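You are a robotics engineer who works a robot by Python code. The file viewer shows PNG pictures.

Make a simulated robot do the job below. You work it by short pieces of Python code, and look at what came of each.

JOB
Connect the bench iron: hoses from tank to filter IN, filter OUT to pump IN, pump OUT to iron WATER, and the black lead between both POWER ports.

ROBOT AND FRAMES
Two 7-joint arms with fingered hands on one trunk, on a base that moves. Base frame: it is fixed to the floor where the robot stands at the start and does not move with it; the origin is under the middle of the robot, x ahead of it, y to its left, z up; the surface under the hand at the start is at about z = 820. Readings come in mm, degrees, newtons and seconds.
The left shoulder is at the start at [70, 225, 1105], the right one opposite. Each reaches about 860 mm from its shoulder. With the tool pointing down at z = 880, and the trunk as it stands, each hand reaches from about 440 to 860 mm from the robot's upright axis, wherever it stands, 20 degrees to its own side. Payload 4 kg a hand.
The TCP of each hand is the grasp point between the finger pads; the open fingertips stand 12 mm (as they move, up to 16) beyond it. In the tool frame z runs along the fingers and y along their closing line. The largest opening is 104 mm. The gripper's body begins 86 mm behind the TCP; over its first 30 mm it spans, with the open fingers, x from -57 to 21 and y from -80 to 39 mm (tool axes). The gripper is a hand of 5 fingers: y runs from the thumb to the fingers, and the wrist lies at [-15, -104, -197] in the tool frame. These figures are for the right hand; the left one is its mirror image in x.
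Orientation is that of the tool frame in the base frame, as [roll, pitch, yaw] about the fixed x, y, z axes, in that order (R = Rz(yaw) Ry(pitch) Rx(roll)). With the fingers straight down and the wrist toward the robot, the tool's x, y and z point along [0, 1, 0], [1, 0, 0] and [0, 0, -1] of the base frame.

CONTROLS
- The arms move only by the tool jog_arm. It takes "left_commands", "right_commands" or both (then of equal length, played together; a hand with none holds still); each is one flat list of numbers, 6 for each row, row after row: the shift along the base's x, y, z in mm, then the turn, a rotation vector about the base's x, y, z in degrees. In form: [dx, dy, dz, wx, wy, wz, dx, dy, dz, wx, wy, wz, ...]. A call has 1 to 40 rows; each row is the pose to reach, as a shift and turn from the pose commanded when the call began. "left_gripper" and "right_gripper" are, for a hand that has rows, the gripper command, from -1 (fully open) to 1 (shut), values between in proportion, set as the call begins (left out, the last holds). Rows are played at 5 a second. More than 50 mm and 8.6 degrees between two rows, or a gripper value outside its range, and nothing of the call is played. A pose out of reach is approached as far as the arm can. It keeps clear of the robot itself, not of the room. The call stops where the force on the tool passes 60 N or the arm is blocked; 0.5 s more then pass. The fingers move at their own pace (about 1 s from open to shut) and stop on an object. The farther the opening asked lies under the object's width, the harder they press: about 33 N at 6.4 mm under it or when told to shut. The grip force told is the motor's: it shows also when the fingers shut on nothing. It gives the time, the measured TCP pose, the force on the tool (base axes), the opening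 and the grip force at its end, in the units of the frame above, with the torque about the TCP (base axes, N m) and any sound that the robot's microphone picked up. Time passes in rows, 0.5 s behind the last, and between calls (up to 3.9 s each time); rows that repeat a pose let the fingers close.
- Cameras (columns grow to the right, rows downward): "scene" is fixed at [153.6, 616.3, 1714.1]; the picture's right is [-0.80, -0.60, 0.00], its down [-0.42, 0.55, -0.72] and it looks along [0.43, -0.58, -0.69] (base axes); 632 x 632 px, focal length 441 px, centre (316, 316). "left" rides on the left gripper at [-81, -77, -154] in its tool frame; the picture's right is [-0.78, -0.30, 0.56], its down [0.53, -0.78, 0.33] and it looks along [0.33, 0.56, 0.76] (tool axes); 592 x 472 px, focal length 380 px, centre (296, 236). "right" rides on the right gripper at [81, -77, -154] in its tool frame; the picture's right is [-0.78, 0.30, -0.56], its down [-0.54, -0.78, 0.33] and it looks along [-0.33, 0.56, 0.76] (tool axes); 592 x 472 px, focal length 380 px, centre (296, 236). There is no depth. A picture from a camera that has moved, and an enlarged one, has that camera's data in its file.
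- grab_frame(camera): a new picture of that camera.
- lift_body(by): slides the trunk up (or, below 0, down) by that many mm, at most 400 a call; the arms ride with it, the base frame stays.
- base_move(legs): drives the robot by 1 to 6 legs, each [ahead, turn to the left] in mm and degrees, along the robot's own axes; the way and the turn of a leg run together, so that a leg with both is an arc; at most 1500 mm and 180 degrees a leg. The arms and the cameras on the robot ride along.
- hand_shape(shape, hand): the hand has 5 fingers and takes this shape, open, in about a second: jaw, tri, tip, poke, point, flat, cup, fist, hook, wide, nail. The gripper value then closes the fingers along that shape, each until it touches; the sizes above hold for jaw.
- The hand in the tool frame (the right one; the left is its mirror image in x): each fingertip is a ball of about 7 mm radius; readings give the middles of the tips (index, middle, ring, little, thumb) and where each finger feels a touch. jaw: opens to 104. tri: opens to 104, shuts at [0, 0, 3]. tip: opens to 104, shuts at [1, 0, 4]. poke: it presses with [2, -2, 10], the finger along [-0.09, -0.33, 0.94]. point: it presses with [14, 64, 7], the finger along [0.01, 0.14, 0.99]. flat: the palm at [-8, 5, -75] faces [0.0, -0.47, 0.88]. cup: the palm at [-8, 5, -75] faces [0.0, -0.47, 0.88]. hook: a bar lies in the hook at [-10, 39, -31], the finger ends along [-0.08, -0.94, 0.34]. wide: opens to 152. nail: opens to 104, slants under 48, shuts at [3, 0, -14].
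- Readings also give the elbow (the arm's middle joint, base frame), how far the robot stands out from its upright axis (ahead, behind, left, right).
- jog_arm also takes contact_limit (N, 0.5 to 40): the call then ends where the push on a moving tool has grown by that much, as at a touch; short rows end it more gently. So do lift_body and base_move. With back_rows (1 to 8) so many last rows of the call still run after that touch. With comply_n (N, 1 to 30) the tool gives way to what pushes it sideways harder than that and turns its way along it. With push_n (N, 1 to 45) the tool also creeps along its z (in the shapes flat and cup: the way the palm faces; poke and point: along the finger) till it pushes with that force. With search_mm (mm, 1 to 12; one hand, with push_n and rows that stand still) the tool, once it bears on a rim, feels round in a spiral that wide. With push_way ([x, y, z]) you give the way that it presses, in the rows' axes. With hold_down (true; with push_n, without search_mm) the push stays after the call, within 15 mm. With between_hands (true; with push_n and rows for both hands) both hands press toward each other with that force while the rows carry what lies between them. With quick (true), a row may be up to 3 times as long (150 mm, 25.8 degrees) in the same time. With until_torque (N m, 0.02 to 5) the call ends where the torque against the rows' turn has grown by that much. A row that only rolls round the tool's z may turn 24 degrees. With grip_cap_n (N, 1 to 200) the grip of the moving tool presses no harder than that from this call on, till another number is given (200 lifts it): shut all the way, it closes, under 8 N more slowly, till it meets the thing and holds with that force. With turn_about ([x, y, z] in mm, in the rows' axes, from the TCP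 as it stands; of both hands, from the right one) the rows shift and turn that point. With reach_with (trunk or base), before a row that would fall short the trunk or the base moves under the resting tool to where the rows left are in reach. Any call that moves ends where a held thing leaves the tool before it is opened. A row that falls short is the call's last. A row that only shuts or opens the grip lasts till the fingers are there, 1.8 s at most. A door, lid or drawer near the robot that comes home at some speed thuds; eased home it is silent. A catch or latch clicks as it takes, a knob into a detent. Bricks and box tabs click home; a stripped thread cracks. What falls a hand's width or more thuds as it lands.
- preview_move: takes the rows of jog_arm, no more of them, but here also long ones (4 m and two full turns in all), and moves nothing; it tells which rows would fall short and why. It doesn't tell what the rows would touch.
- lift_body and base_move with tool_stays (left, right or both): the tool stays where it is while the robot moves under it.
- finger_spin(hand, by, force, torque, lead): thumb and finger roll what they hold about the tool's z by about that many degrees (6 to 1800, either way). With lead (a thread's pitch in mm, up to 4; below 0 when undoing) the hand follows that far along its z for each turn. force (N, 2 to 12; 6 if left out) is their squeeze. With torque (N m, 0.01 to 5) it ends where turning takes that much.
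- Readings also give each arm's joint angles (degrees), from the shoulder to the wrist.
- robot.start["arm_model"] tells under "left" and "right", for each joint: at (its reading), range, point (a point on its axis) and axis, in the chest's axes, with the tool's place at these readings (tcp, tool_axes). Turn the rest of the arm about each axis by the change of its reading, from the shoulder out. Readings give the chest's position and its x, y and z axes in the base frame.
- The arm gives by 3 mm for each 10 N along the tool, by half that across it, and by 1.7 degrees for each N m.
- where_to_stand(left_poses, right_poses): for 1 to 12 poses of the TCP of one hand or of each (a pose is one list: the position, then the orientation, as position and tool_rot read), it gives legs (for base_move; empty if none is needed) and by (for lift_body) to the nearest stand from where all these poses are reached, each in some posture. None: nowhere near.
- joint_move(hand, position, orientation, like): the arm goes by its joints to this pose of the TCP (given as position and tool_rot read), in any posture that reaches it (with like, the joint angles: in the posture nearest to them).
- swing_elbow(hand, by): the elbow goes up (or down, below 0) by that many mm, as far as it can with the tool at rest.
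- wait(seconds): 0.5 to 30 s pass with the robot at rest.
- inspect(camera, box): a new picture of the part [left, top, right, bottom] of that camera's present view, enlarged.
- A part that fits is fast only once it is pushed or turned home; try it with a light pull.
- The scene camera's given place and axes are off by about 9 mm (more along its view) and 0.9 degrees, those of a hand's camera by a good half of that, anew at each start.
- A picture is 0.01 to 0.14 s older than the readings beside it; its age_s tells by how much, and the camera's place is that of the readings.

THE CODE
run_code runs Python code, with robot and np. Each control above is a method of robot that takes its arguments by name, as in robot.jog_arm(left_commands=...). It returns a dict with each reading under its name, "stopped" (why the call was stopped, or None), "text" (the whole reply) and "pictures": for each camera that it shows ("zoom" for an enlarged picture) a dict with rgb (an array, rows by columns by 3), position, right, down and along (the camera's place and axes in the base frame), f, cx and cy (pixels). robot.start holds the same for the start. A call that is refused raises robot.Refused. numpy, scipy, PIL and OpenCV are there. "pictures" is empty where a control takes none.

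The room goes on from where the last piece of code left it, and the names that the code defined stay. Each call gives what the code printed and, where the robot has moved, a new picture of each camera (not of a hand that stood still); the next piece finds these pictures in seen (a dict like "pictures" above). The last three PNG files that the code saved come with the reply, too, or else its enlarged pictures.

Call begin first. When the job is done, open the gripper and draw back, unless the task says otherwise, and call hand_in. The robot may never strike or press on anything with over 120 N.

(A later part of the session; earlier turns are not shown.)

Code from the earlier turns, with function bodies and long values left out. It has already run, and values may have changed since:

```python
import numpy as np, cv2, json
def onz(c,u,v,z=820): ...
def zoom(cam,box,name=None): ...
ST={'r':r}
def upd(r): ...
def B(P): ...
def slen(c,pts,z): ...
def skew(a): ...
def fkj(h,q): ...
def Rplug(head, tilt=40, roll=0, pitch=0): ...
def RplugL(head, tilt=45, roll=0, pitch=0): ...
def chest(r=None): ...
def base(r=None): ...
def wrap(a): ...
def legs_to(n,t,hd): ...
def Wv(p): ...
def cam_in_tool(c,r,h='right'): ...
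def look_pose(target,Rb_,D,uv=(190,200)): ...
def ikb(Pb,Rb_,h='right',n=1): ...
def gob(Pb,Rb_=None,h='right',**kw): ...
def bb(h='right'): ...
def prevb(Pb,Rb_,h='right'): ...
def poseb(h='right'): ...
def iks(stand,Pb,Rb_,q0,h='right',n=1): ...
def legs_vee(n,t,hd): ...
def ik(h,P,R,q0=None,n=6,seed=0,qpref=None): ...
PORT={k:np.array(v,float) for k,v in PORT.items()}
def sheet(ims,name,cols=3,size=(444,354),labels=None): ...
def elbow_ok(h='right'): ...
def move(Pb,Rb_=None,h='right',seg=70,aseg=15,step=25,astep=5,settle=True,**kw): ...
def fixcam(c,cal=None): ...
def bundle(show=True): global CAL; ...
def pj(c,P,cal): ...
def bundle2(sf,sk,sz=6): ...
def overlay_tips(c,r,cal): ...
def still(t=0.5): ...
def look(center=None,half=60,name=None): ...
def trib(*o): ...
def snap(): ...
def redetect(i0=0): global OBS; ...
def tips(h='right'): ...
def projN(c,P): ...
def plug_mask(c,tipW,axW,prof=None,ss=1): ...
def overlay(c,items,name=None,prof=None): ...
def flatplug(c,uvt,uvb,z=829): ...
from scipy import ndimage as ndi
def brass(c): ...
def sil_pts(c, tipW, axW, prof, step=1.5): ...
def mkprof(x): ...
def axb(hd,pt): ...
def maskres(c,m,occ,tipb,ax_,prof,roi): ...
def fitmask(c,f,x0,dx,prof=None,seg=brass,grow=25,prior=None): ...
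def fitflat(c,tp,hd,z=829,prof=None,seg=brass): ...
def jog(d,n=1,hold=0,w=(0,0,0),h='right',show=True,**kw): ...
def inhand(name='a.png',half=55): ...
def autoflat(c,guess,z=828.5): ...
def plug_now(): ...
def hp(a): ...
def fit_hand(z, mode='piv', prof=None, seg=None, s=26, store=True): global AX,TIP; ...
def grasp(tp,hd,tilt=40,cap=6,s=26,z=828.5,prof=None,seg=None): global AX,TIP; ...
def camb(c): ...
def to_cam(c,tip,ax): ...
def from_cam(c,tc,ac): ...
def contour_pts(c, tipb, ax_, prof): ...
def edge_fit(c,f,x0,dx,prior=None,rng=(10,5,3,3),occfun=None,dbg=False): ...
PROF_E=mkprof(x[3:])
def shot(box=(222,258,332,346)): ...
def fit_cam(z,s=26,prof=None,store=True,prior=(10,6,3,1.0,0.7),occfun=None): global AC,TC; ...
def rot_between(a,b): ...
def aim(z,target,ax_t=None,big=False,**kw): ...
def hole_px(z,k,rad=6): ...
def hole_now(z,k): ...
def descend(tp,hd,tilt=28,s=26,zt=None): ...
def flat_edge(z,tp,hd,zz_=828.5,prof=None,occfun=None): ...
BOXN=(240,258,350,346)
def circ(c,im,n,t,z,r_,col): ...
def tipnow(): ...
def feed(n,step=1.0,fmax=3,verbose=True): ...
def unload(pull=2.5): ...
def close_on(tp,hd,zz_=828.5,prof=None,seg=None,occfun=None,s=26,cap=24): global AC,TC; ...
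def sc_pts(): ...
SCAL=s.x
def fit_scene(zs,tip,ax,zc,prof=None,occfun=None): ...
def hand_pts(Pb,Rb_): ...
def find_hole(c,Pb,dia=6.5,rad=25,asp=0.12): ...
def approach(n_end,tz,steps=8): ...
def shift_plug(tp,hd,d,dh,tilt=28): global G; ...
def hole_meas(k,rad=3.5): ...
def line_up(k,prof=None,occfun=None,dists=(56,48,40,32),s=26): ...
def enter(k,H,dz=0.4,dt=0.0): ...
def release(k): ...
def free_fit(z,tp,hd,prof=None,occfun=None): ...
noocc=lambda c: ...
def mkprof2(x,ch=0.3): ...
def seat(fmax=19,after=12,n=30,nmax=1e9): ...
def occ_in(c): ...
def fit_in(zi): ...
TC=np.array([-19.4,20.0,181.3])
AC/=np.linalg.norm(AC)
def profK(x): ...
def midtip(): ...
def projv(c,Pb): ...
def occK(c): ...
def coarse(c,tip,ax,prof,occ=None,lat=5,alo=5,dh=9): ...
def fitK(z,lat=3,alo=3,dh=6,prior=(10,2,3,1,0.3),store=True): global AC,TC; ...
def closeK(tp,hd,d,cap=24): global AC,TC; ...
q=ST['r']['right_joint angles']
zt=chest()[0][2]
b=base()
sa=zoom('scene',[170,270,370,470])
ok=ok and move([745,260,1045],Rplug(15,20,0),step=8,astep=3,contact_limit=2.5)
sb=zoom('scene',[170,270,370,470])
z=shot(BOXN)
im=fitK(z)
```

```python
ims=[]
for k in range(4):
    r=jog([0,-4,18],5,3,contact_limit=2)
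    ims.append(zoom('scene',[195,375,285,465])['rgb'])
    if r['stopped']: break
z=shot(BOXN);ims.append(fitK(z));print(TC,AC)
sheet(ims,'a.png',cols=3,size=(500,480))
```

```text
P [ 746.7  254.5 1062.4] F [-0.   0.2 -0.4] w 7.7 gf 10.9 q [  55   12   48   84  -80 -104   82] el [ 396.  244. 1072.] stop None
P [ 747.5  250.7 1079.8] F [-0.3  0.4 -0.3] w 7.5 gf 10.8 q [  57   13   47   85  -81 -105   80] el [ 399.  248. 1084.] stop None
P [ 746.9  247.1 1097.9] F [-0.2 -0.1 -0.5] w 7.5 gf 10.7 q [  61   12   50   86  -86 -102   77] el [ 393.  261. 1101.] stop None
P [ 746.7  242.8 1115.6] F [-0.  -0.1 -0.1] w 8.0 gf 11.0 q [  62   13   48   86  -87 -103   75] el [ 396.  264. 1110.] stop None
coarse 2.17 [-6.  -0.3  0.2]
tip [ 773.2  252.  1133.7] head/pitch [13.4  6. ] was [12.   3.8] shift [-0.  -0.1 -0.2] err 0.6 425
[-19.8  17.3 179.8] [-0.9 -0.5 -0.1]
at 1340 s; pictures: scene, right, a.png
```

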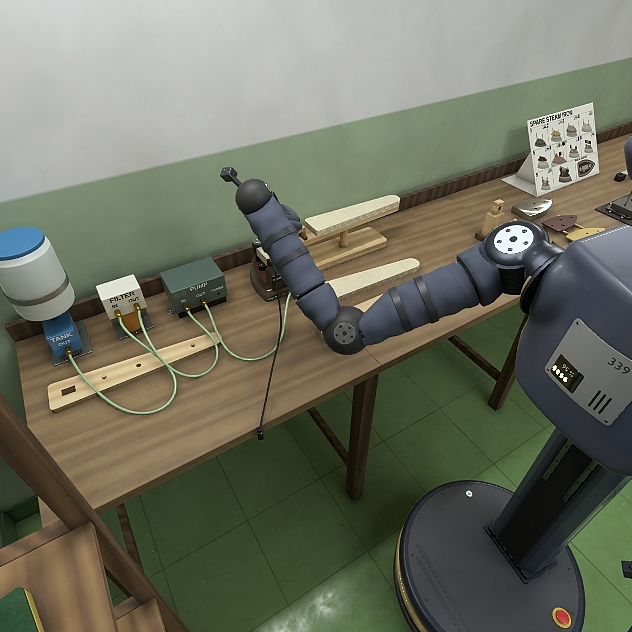

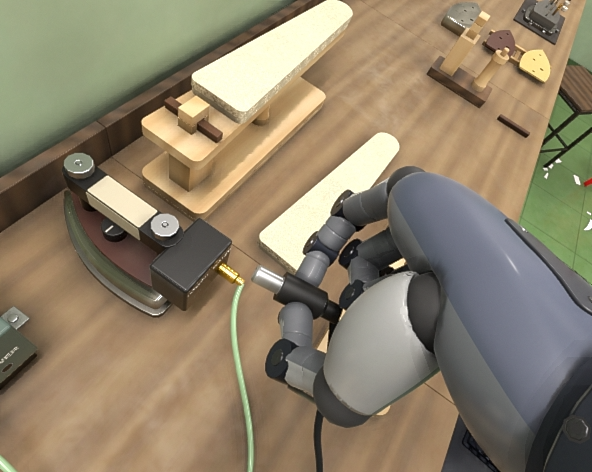

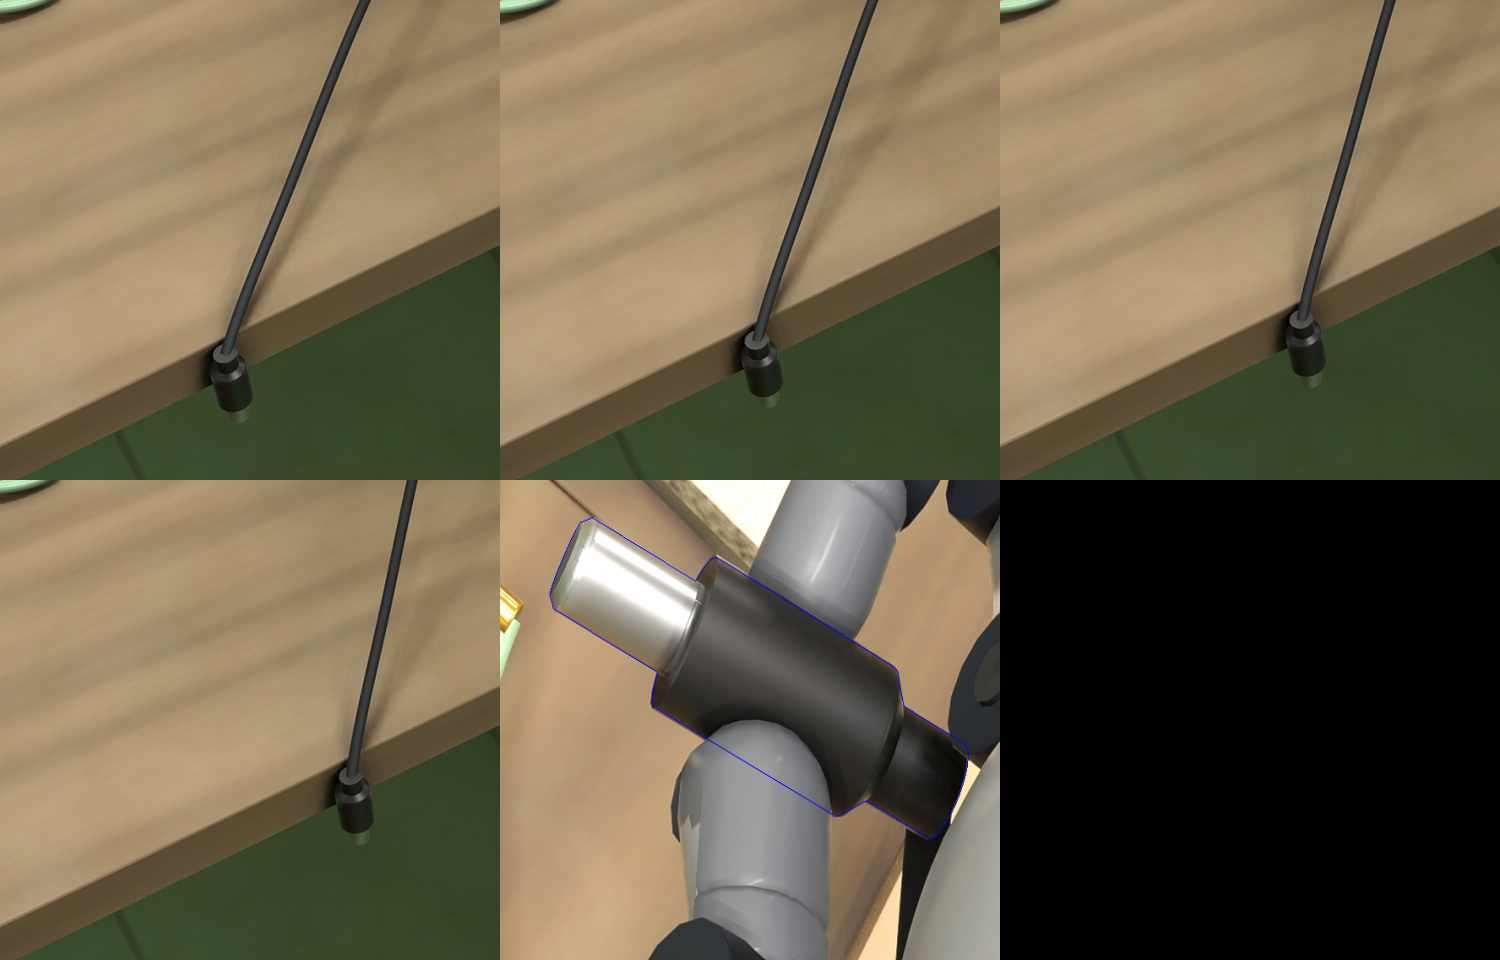

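```python
sc=fixcam(seen['scene'],SCAL);k2=B(onz(sc,260,429,821));print(k2)
for P,hd in [([720,400,1150],25),([720,410,1230],25),([780,380,1240],15),([790,300,1220],10)]:
    print(P,ikb(P,Rplug(hd,20,0)))
ok=move([725,400,1150],Rplug(20,20,0),step=10,astep=3,contact_limit=2.5)
s=zoom('scene',[190,330,330,470],'a.png')
```

```text
[474.5 442.2 821. ]
[720, 400, 1150] (np.float64(0.0), array([  84.6,    3.4,   61.2,   58. , -106.9,  -92.7,   91.5]), 22, array([ 353.4,  306.7, 1224.8]))
[720, 410, 1230] (np.float64(0.0), array([  94.9,    7.4,   58.9,   46.4, -111.4,  -98.7,   92.7]), 16, array([ 375.2,  299.6, 1284.2]))
[780, 380, 1240] (np.float64(0.0), array([ 103.1,   27.3,   45.9,   14.2,  -99. , -108.1,  111. ]), 7, array([ 474.5,  242.1, 1324.4]))
[790, 300, 1220] (np.float64(0.0), array([  94.3,   17. ,   60.9,   50.8, -114.8,  -98. ,   93.7]), 17, array([ 427.1,  280. , 1279. ]))
P [ 723.9  398.6 1149.9] F [-0.1  0.4 -0.2] w 7.8 gf 10.7 q [  78   12   41   52  -87 -107   97] el [ 397.  290. 1193.] stop None
at 1349 s; pictures: scene, right, a.png
```

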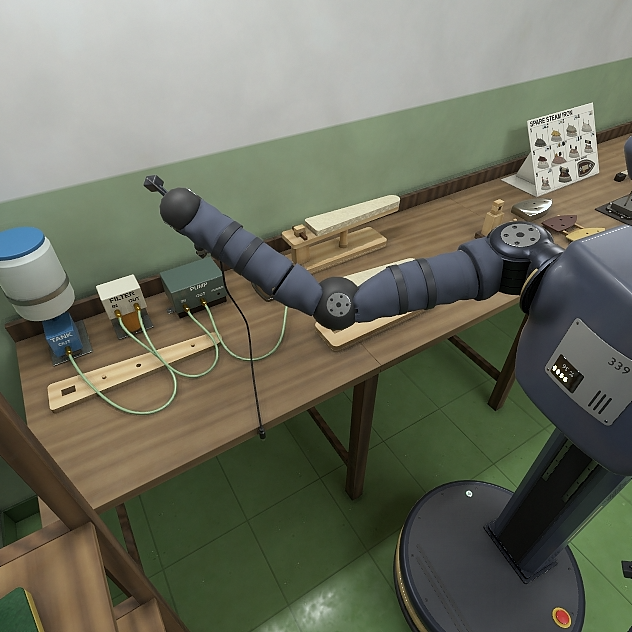

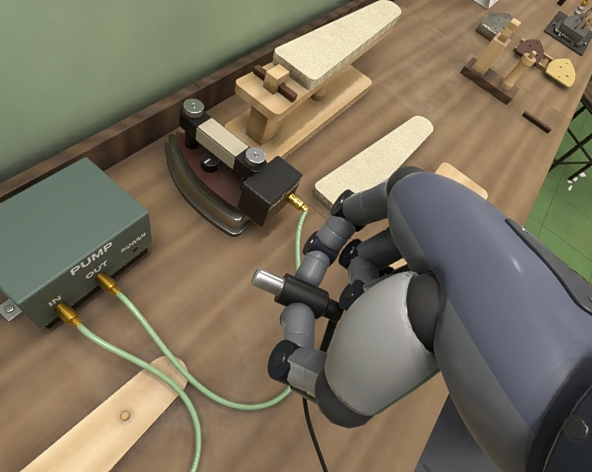

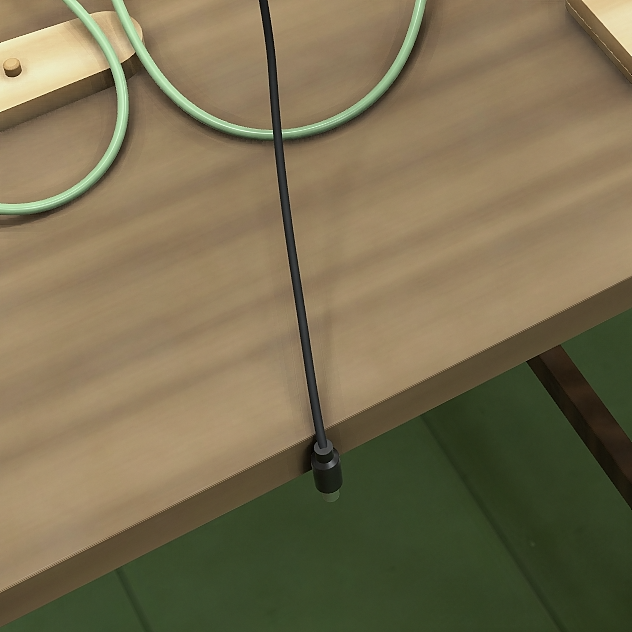

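```python
ims=[]
for k in range(5):
    r=upd(robot.lift_body(by=20,contact_limit=2.5));bb()
    ims.append(zoom('scene',[220,370,300,450])['rgb'])
    if r['stopped']: break
z=shot(BOXN);ims.append(fitK(z));print(TC,AC,chest()[0])
sheet(ims,'a.png',cols=3,size=(500,480))
```

```text
P [ 724.7  398.3 1168. ] F [ 1.3 -0.  -0.8] w 7.8 gf 10.5 q [  78   12   42   52  -88 -106   97] el [ 395.  290. 1213.] stop None
P [ 725.2  398.8 1188.9] F [-0.4  0.  -0.2] w 7.8 gf 10.8 q [  78   12   42   52  -88 -106   97] el [ 397.  289. 1230.] stop None
P [ 724.3  399.8 1209.7] F [ 0.1 -0.5 -0.1] w 7.8 gf 11.4 q [  78   12   42   52  -88 -106   96] el [ 399.  292. 1253.] stop None
P [ 724.3  398.3 1229.5] F [-0.5  0.4  0. ] w 7.8 gf 10.9 q [  78   12   42   53  -88 -106   96] el [ 393.  290. 1274.] stop None
P [ 724.1  398.3 1248.4] F [ 0.6  0.7 -0.5] w 7.8 gf 10.6 q [  78   12   42   52  -88 -106   96] el [ 399.  289. 1295.] stop None
coarse 2.23 [ 3.  -0.  -0.2]
tip [ 747.8  410.3 1268.1] head/pitch [22.   7.9] was [21.6  6. ] shift [-0.  -0.2 -0.1] err 0.48 421
[-19.6  18.2 178.2] [-0.9 -0.4 -0.2] [  23.3  -76.6 1342.9]
at 1359 s; pictures: scene, right, left, a.png
```

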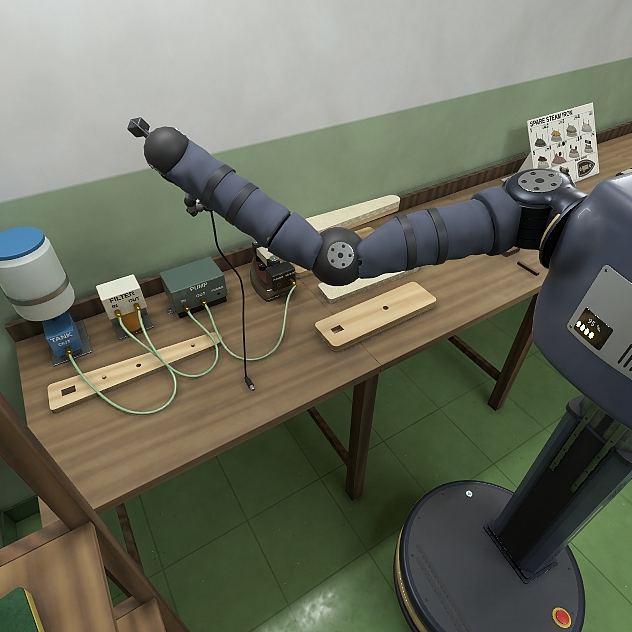

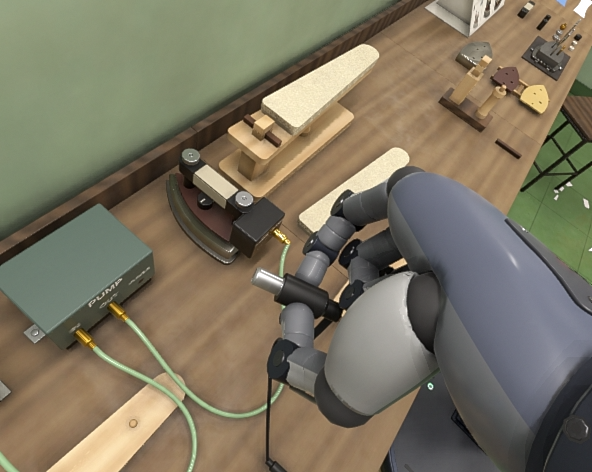

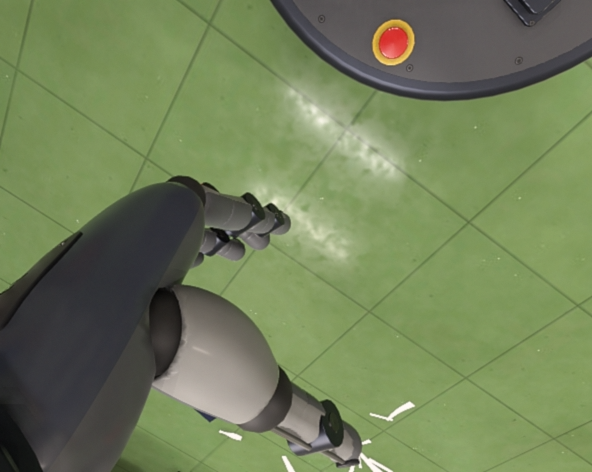

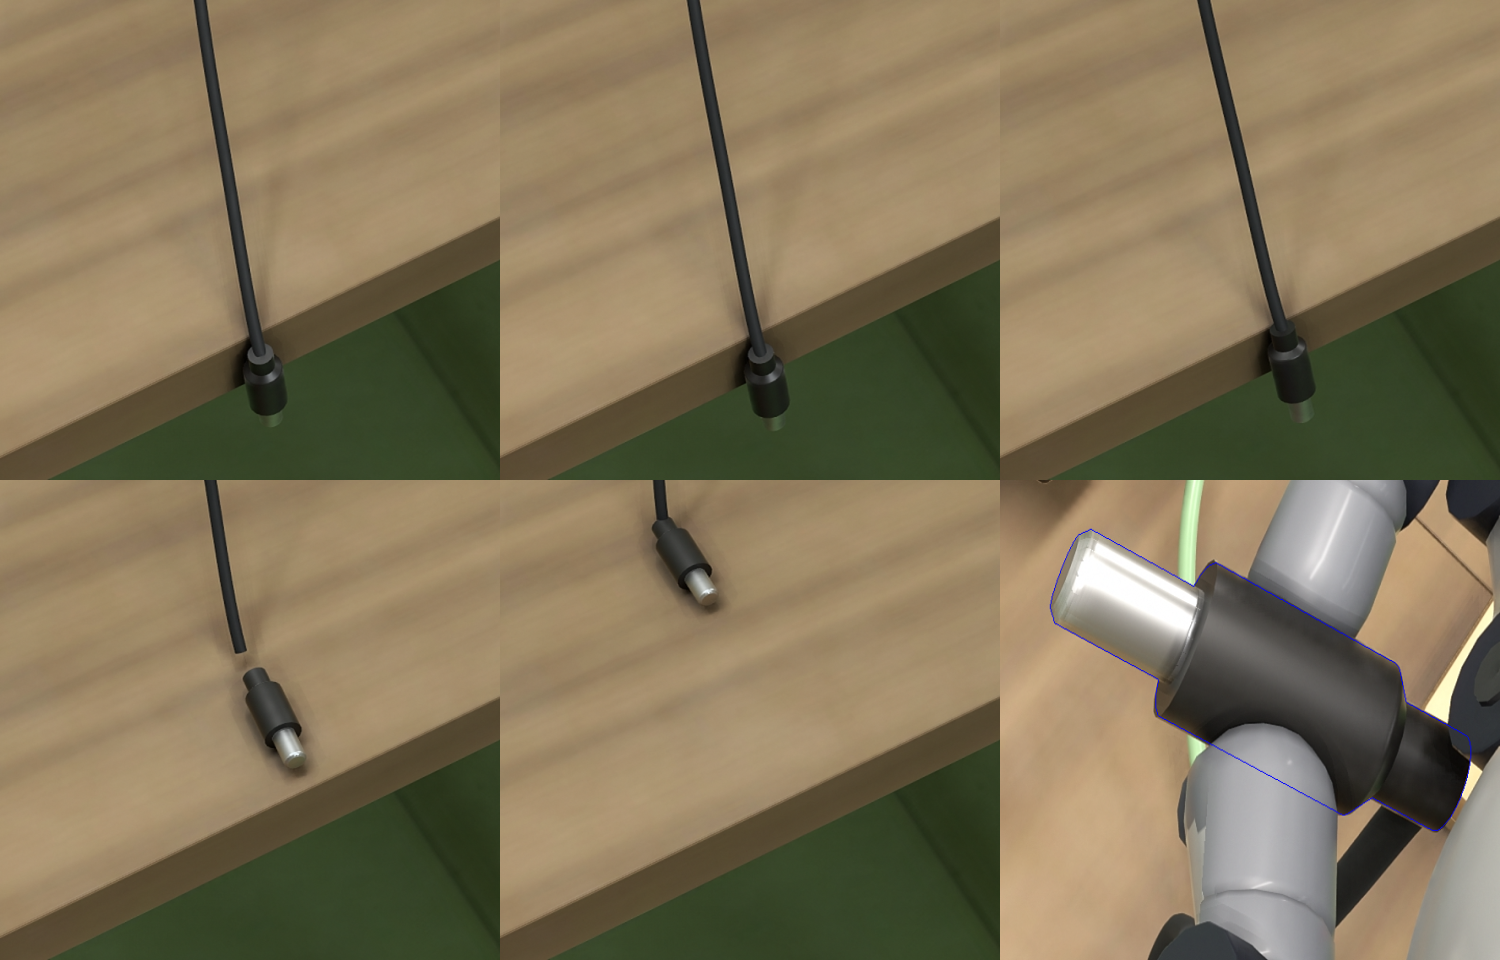

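```python
q=ST['r']['right_joint angles'];b=base();zt=chest()[0][2]
sc=fixcam(seen['scene'],SCAL);print(B(onz(sc,253,389,824)),B(onz(sc,247,378,835)))
for dz,P,hd in [(0,[620,420,1250],35),(60,[620,420,1310],35),(60,[590,520,1310],45),(60,[575,570,1310],50),(0,[600,520,1230],45),(-50,[660,420,1160],30),(-100,[710,300,1050],15)]:
    print('  ',P,hd,iks((*b,zt+dz),P,Rplug(hd,20,0),q))
print(robot.start['arm_model']['right']['range'])
```

```text
[587.  406.6 824. ] [618.5 407.4 835. ]
   [620, 420, 1250] 35 (0.0, array([  76,  -11,   51,   77, -101,  -96,   80]), 12, array([ 268.,  309., 1278.]))
   [620, 420, 1310] 35 (0.0, array([  76,  -11,   51,   77, -101,  -96,   80]), 12, array([ 268.,  309., 1338.]))
   [590, 520, 1310] 45 (0.0, array([ 81,  -9,  49,  56, -96, -96,  89]), 14, array([ 281.,  314., 1366.]))
   [575, 570, 1310] 50 (0.0, array([ 86,  -5,  48,  39, -93, -96,  96]), 18, array([ 304.,  315., 1392.]))
   [600, 520, 1230] 45 (0.0, array([ 79,  -8,  50,  55, -95, -95,  90]), 15, array([ 287.,  312., 1295.]))
   [660, 420, 1160] 30 (0.0, array([  77,   -6,   57,   69, -102,  -93,   88]), 17, array([ 297.,  309., 1227.]))
   [710, 300, 1050] 15 (0.0, array([  71,   -3,   66,   82, -103,  -87,   89]), 20, array([ 318.,  298., 1141.]))
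[[-66.0, 170.0], [-23.0, 147.0], [-147.0, 147.0], [2.0, 144.0], [-164.0, 164.0], [-115.0, 115.0], [-172.0, 172.0]]
at 1359 s; pictures: none, as the robot has not moved
```

```python
ok=move([630,425,1258],Rplug(33,20,0),step=8,astep=3,contact_limit=2.5)
r=upd(robot.lift_body(by=55,contact_limit=2.5));bb()
sa=zoom('scene',[130,280,330,480])
ok=move([592,560,1313],Rplug(45,20,0),step=6,astep=3,contact_limit=2.5)
r=upd(robot.wait(seconds=3))
sb=zoom('scene',[130,280,330,480])
z=shot(BOXN);im=fitK(z);print(TC,AC,chest()[0])
sheet([sa['rgb'],sb['rgb'],im],'a.png',cols=3,size=(600,560))
```

```text
P [ 631.2  425.  1258.1] F [ 0.1 -0.2 -0.6] w 7.8 gf 11.0 q [  72   -2   37   72  -88 -107   82] el [ 320.  303. 1257.] stop None
P [ 632.1  425.5 1312.3] F [-0.  -0.8  0.1] w 7.8 gf 10.8 q [  72   -1   36   72  -87 -108   82] el [ 322.  300. 1308.] stop None
P [ 590.8  561.3 1313.8] F [ 0.1 -0.3 -0.5] w 7.8 gf 10.1 q [  86    2   35   33  -80 -102  102] el [ 338.  309. 1386.] stop None
coarse 2.17 [ 0.  -0.   0.2]
tip [ 607.1  580.2 1331.3] head/pitch [47.2  8.6] was [46.9  7.9] shift [ 0.  -0.2 -0.1] err 0.51 410
[-19.5  18.1 177.8] [-0.9 -0.4 -0.2] [  24.4  -77.  1398.4]
at 1380 s; pictures: scene, right, left, a.png
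```

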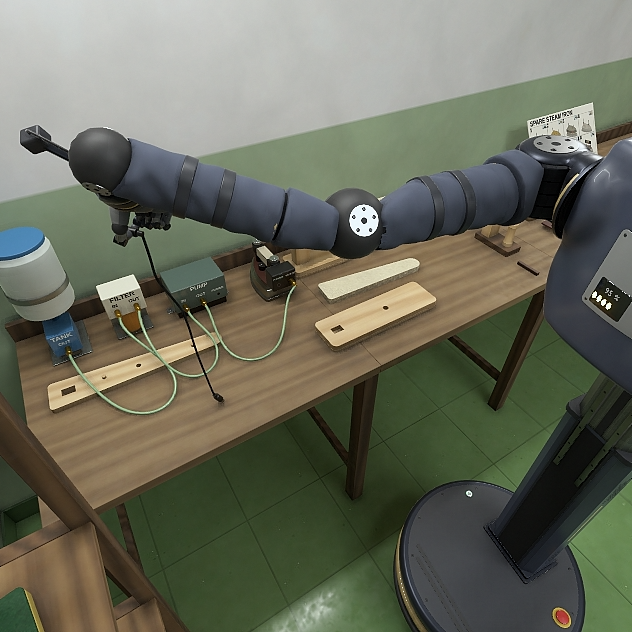

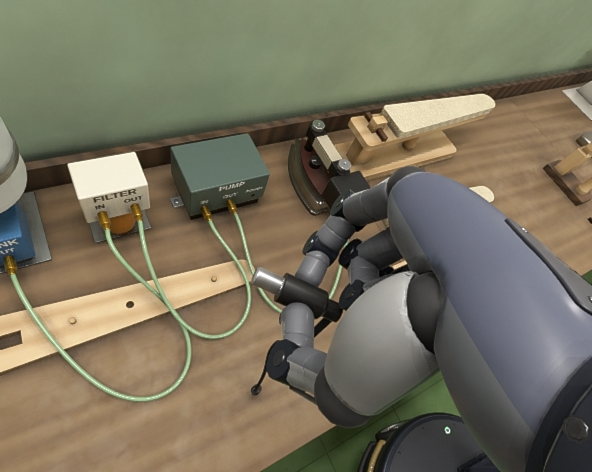

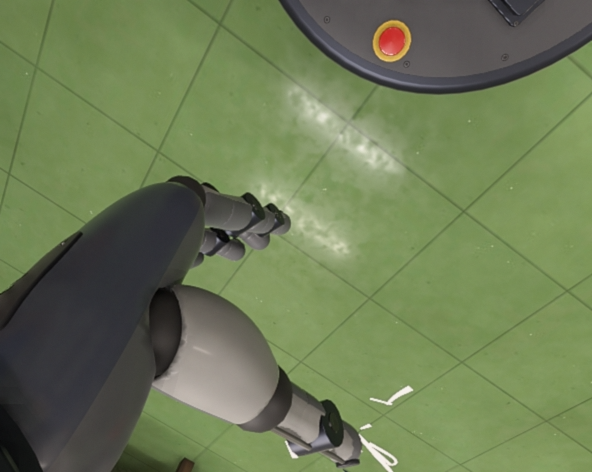

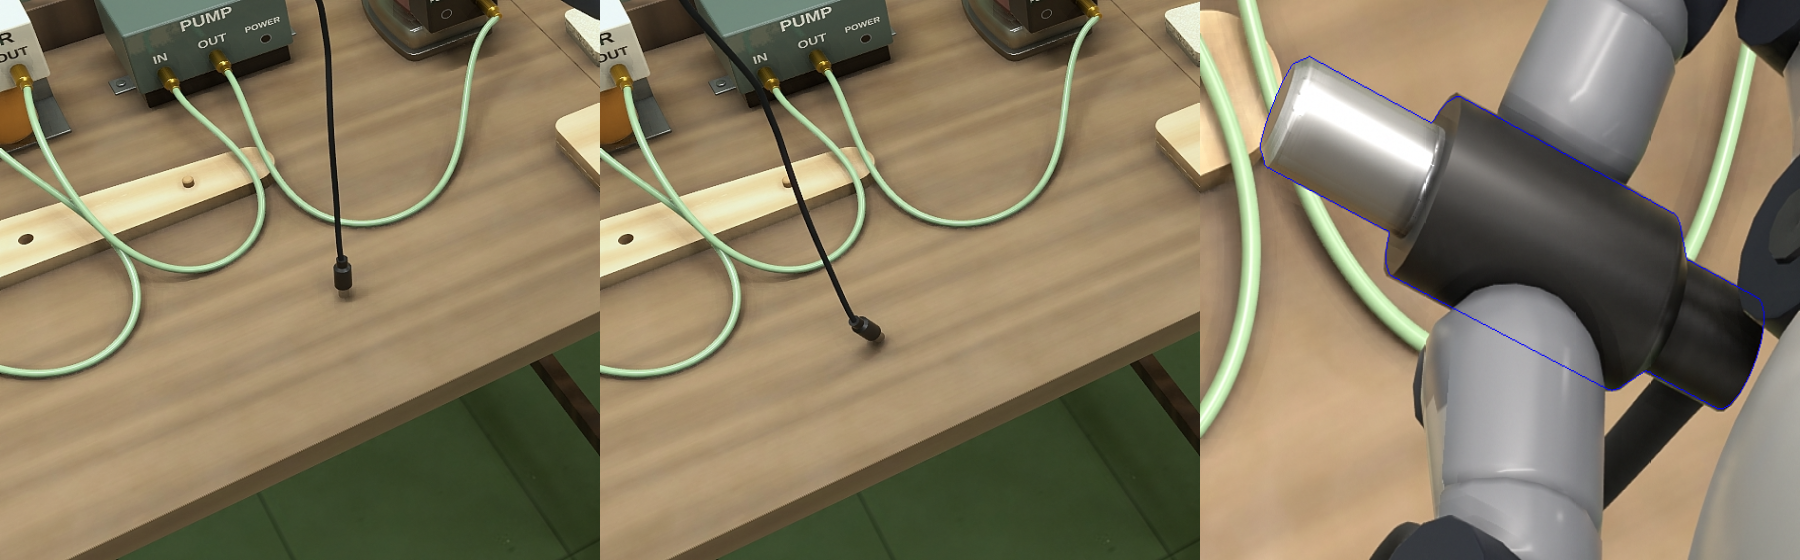

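```python
r=upd(robot.lift_body(by=22,contact_limit=2.5));print(chest()[0]);bb()
r=upd(robot.wait(seconds=4))
sa=zoom('scene',[130,280,330,480])
r=upd(robot.lift_body(by=-22,contact_limit=2.5));bb()
sb=zoom('scene',[130,280,330,480])
ok=move([610,490,1285],Rplug(40,20,0),step=6,astep=3,contact_limit=2.5)
sc_=zoom('scene',[130,280,330,480])
sheet([sa['rgb'],sb['rgb'],sc_['rgb']],'a.png',cols=3,size=(600,560))
```

```text
[  24.6  -75.5 1421.4]
P [ 590.2  561.4 1334.9] F [-0.2  0.5 -0.3] w 7.8 gf 10.9 q [  86    1   36   33  -82 -102  102] el [ 335.  308. 1414.] stop None
P [ 591.3  561.8 1313. ] F [-0.2 -0.1  0.2] w 7.8 gf 11.3 q [  86    1   36   33  -81 -102  102] el [ 334.  312. 1390.] stop None
P [ 610.6  489.4 1284.5] F [-0.3 -0.6 -0.3] w 7.8 gf 10.6 q [  71   -2   34   62  -80 -105   89] el [ 316.  304. 1314.] stop None
at 1392 s; pictures: scene, right, a.png
```

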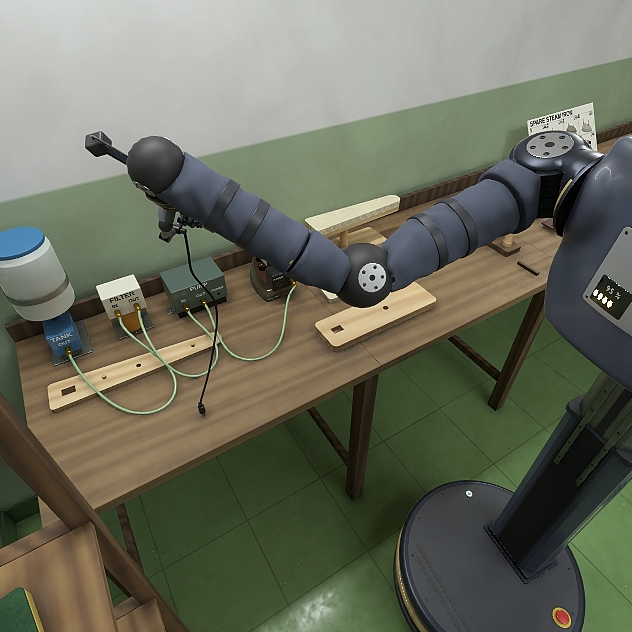

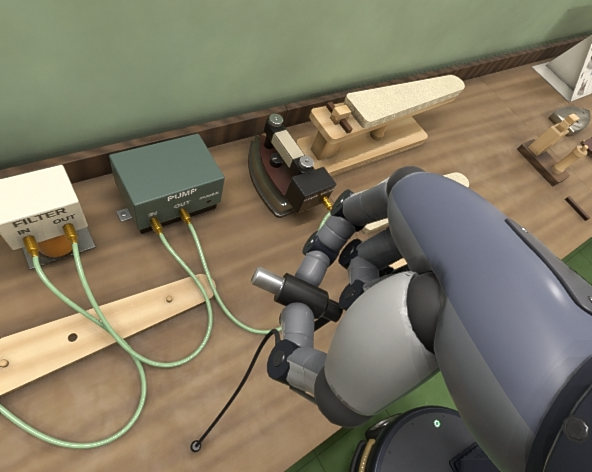

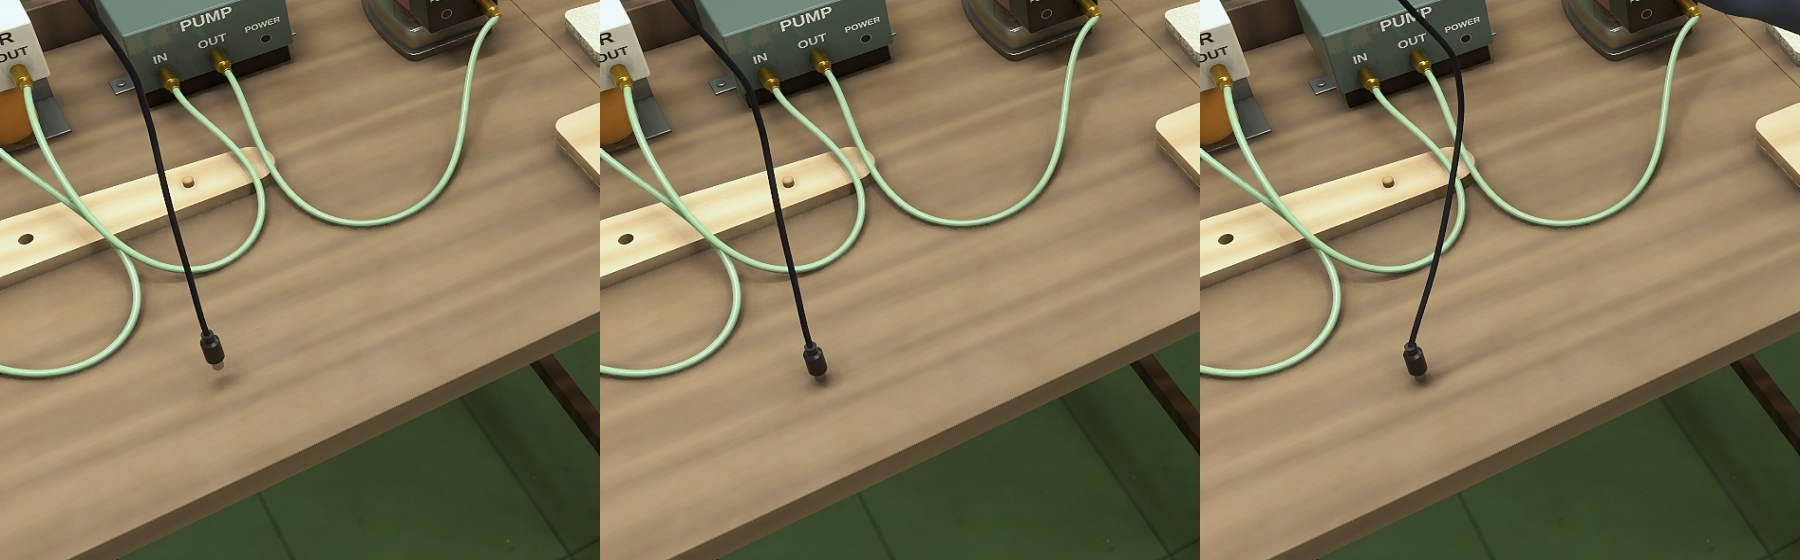

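```python
ok=move([655,385,1262],Rplug(28,20,0),step=8,astep=3,contact_limit=2.5)
sa=zoom('scene',[150,260,350,460])
r=upd(robot.lift_body(by=-30,contact_limit=2.5))
ok=move([700,300,1195],Rplug(18,20,0),step=8,astep=3,contact_limit=2.5)
r=upd(robot.lift_body(by=-45,contact_limit=2.5))
sb=zoom('scene',[150,260,350,460])
ok=move([735,230,1085],Rplug(8,20,0),step=8,astep=3,contact_limit=2.5)
r=upd(robot.lift_body(by=-80,contact_limit=2.5));bb();print(chest()[0])
sc_=zoom('scene',[150,260,350,460])
sheet([sa['rgb'],sb['rgb'],sc_['rgb']],'a.png',cols=3,size=(600,560))
```

```text
P [ 655.3  384.9 1261.5] F [-0.1 -0.3 -0.8] w 7.6 gf 10.8 q [  62    2   37   78  -83 -108   84] el [ 333.  282. 1264.] stop None
P [ 701.5  301.2 1195.6] F [-0.2 -0.  -0.4] w 7.8 gf 10.8 q [  56    7   43   86  -81 -107   84] el [ 364.  255. 1201.] stop None
P [ 733.3  228.7 1084. ] F [ 0.1  0.1 -0.4] w 7.8 gf 10.7 q [  48   10   52   86  -78 -104   91] el [ 381.  226. 1121.] stop None
P [ 735.2  228.2 1005.5] F [0.1 0.5 0.4] w 7.8 gf 11.3 q [  48   10   52   86  -78 -104   91] el [ 381.  223. 1043.] stop None
[  25.   -76.4 1248. ]
at 1420 s; pictures: scene, right, left, a.png
```

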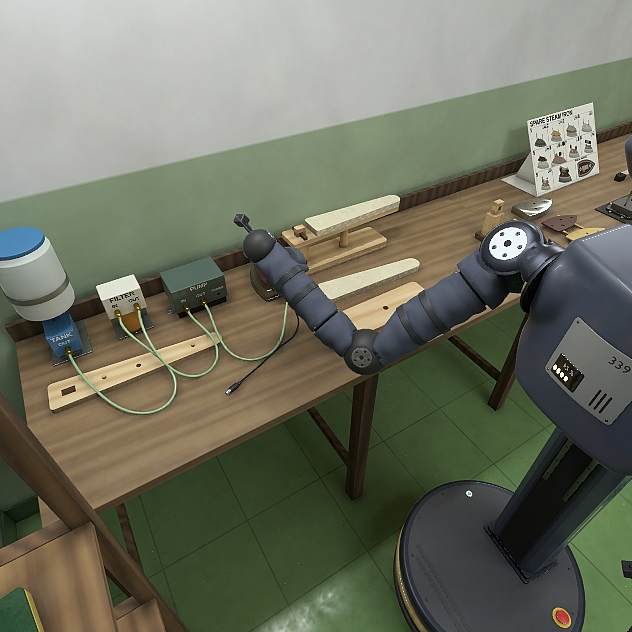

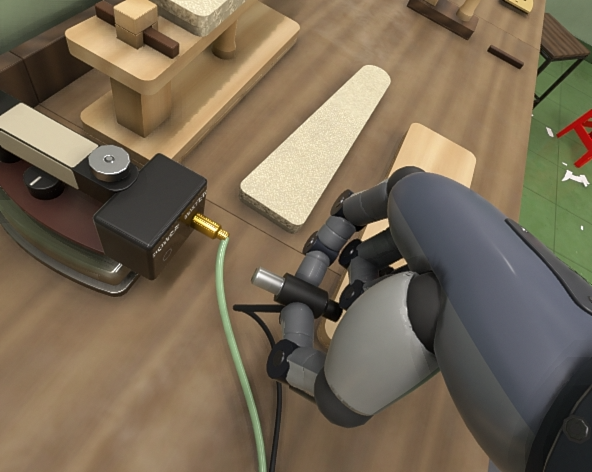

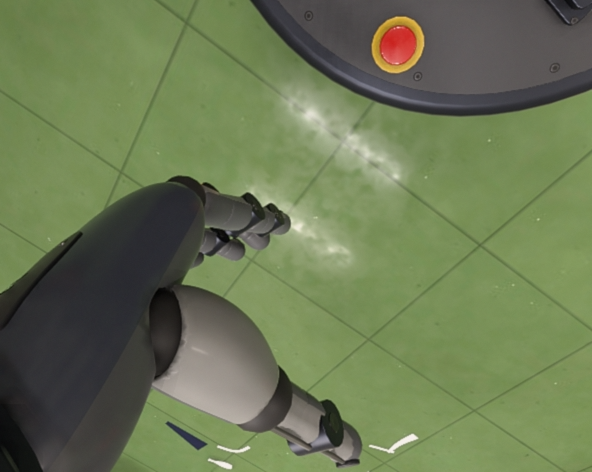

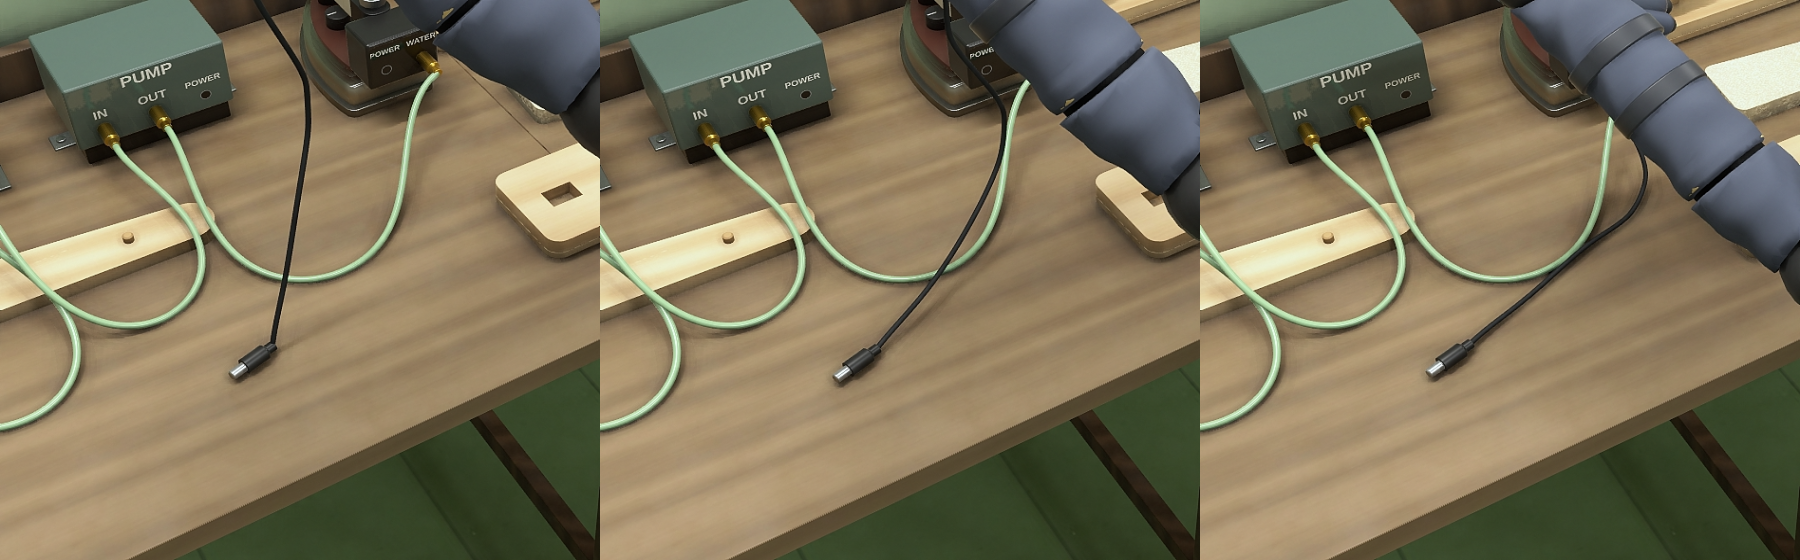

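```python
PORT['ipow']=np.array([835.9,198.9,899.7])
obs=[];ims=[]
for P,R_ in [([725,225,960],Rplug(0,20,0)),([725,215,920],Rplug(0,22,-10)),([735,203,895],Rplug(0,24,-20))]:
    ok=move(P,R_,step=8,astep=3,contact_limit=3)
    if not ok: break
    zh=look(PORT['ipow']+[0,-15,0],60);ims.append(zh['rgb']);obs.append(zh)
z=shot(BOXN);ims.append(fitK(z));print(TC,AC)
sheet(ims,'a.png',cols=2,size=(592,472))
```

```text
P [724.  226.2 958.6] F [ 0.  -0.  -0.2] w 7.7 gf 10.5 q [  46    9   55   81  -79 -105  103] el [ 376.  218. 1034.] stop None
P [723.7 213.5 920.2] F [-0.4 -0.1  0.1] w 7.7 gf 11.7 q [  42    9   54   74  -82 -103  109] el [ 373.  200. 1013.] stop None
P [735.6 205.  895.5] F [-0.4  0.1 -0.3] w 7.7 gf 10.8 q [  40   12   52   62  -86 -102  116] el [ 384.  188. 1007.] stop None
coarse 2.14 [-4.5 -0.3 -0.2]
tip [762.2 211.9 914.2] head/pitch [ 1.4 11.1] was [ 1.9 11.1] shift [-0.1 -0.1 -0.1] err 0.63 379
[-18.9  16.9 179.7] [-0.9 -0.5 -0.1]
at 1433 s; pictures: scene, right, a.png
```

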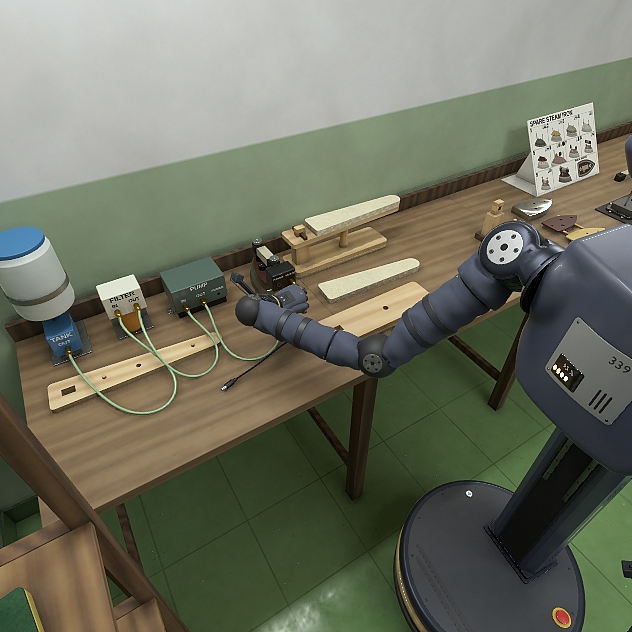

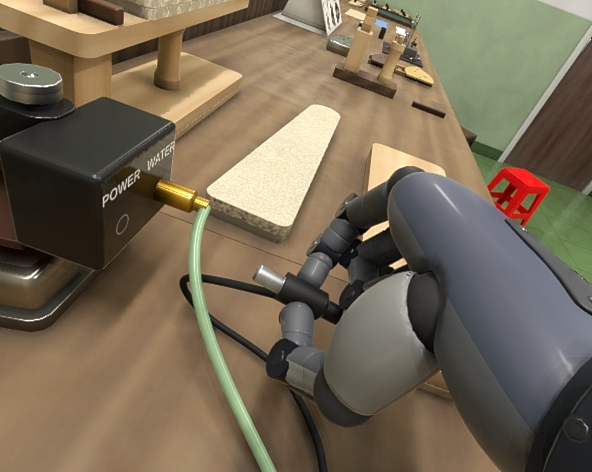

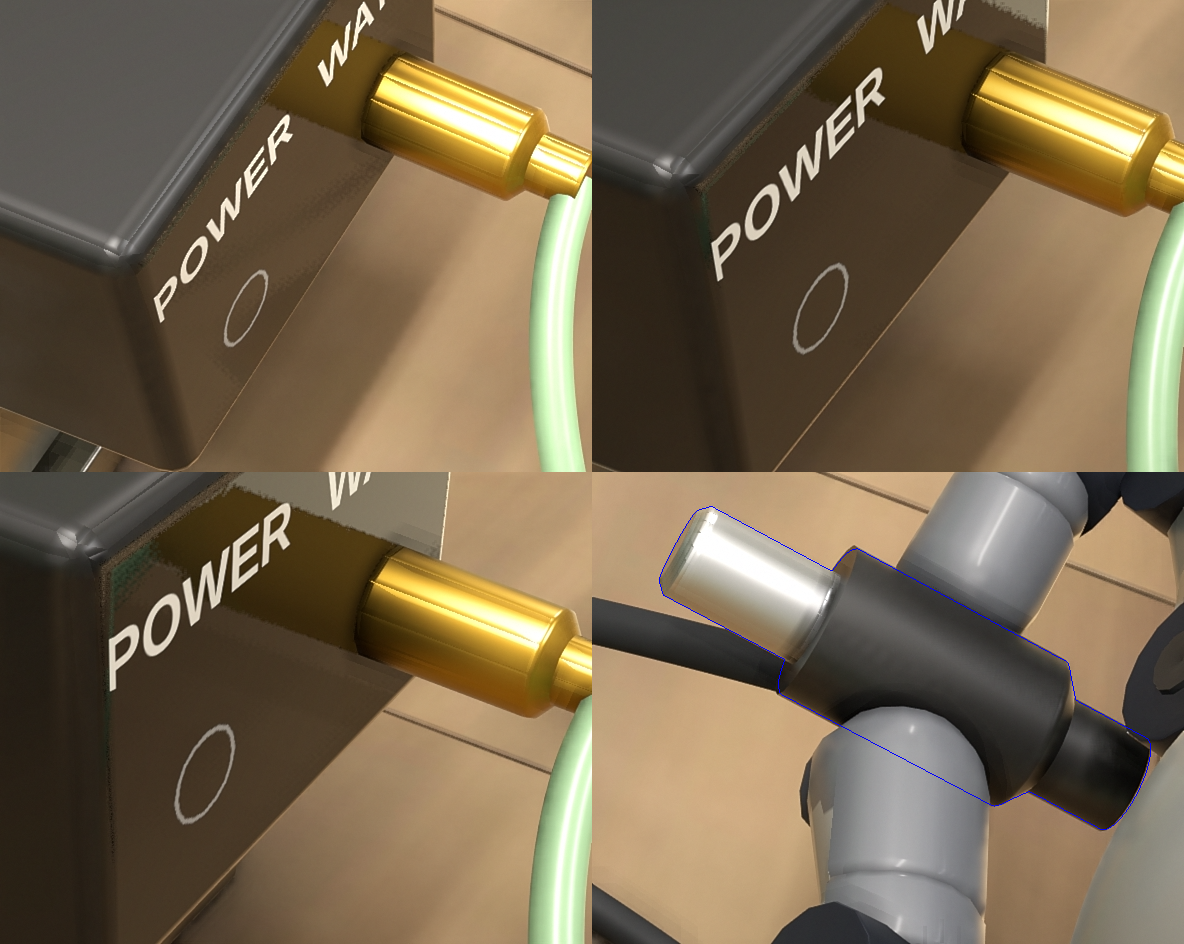

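```python
def ring(c,uv0,rad=65):
    g=cv2.GaussianBlur(cv2.cvtColor(c['rgb'],cv2.COLOR_RGB2GRAY),(0,0),0.8).astype(float)
    th=g-ndi.median_filter(g,15);yy,xx=np.mgrid[:g.shape[0],:g.shape[1]]
    m=(th>14)&(np.hypot(xx-uv0[0],yy-uv0[1])<rad);lb,n=ndi.label(m,np.ones((3,3)))
    best=None
    for i in range(1,n+1):
        p=np.argwhere(lb==i)[:,::-1].astype(np.float32)
        if len(p)<60: continue
        e=cv2.fitEllipse(p);d=np.hypot(e[0][0]-uv0[0],e[0][1]-uv0[1])
        if best is None or d<best[0]: best=(d,e)
    return None if best is None else (np.array(best[1][0])+.5,best[1][1])
uvs=[ring(c,u) for c,u in zip(obs,[(246,308),(228,308),(205,302)])];print(uvs)
try: print(trib(*[(c,u[0]) for c,u in zip(obs,uvs)]))
except Exception as e: print(e);print(trib(*[(c,*u[0]) for c,u in zip(obs,uvs)]))
for c,u in zip(obs,uvs): print(B(onz(c,*u[0],899.7)),B(c['position']))
ims=[]
def occ_w(c):
    h,w=c['rgb'].shape[:2];yy,xx=np.mgrid[:h,:w]
    u0=projv(c,np.array([832,159,890.]));u1=projv(c,np.array([832,159,910.]));u2=projv(c,np.array([832,169,900.]));u3=projv(c,np.array([832,149,900.]))
    a=projv(c,np.array([800,159,900.]))-projv(c,np.array([832,159,900.]));a/=np.linalg.norm(a)
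    return ((xx-u0[0])*a[0]+(yy-u0[1])*a[1])<0
for c in obs:
    t_,a_=coarse(c,np.array([850,159,899.7]),axb(0,0),PROF_E,occ_w(c),4,5,6)
    t_,a_=free_fit(c,t_,hp(a_)[0],PROF_E,occ_w);ims.append(overlay(c,[(t_,a_)],prof=PROF_E))
sheet(ims,'a.png',cols=3,size=(592,472))
```

```text
[(array([246. , 308.5]), (25.850433349609375, 80.38848876953125)), (array([228.7, 308.7]), (36.76945114135742, 93.23868560791016)), (array([204.9, 302.3]), (42.43771743774414, 101.85564422607422))]
ray() missing 1 required positional argument: 'v'
(array([837.6, 196.5, 897.7]), array([0.9, 0.5, 1.4]))
[835.9 197.3 899.7] [ 749.2  307.8 1140.1]
[836.3 197.5 899.7] [ 744.   324.7 1086.9]
[837.7 199.1 899.7] [ 750.   343.7 1038.3]
coarse 1.94 [ 0.  -1.6  1. ]
free fit [855.1 143.2 875.6] [ -6.4 -12.7] mid [829.9 146.1 881.3] 0.25 151
coarse 1.85 [ 0.  -1.6  1. ]
free fit [856.5 143.8 883.7] [-2.2 -2.4] mid [830.5 144.8 884.8] 0.29 134
coarse 1.73 [0.  0.2 2.2]
free fit [855.9 150.7 893. ] [1.3 0.7] mid [829.9 150.1 892.7] 0.17 129
at 1433 s; pictures: a.png
```

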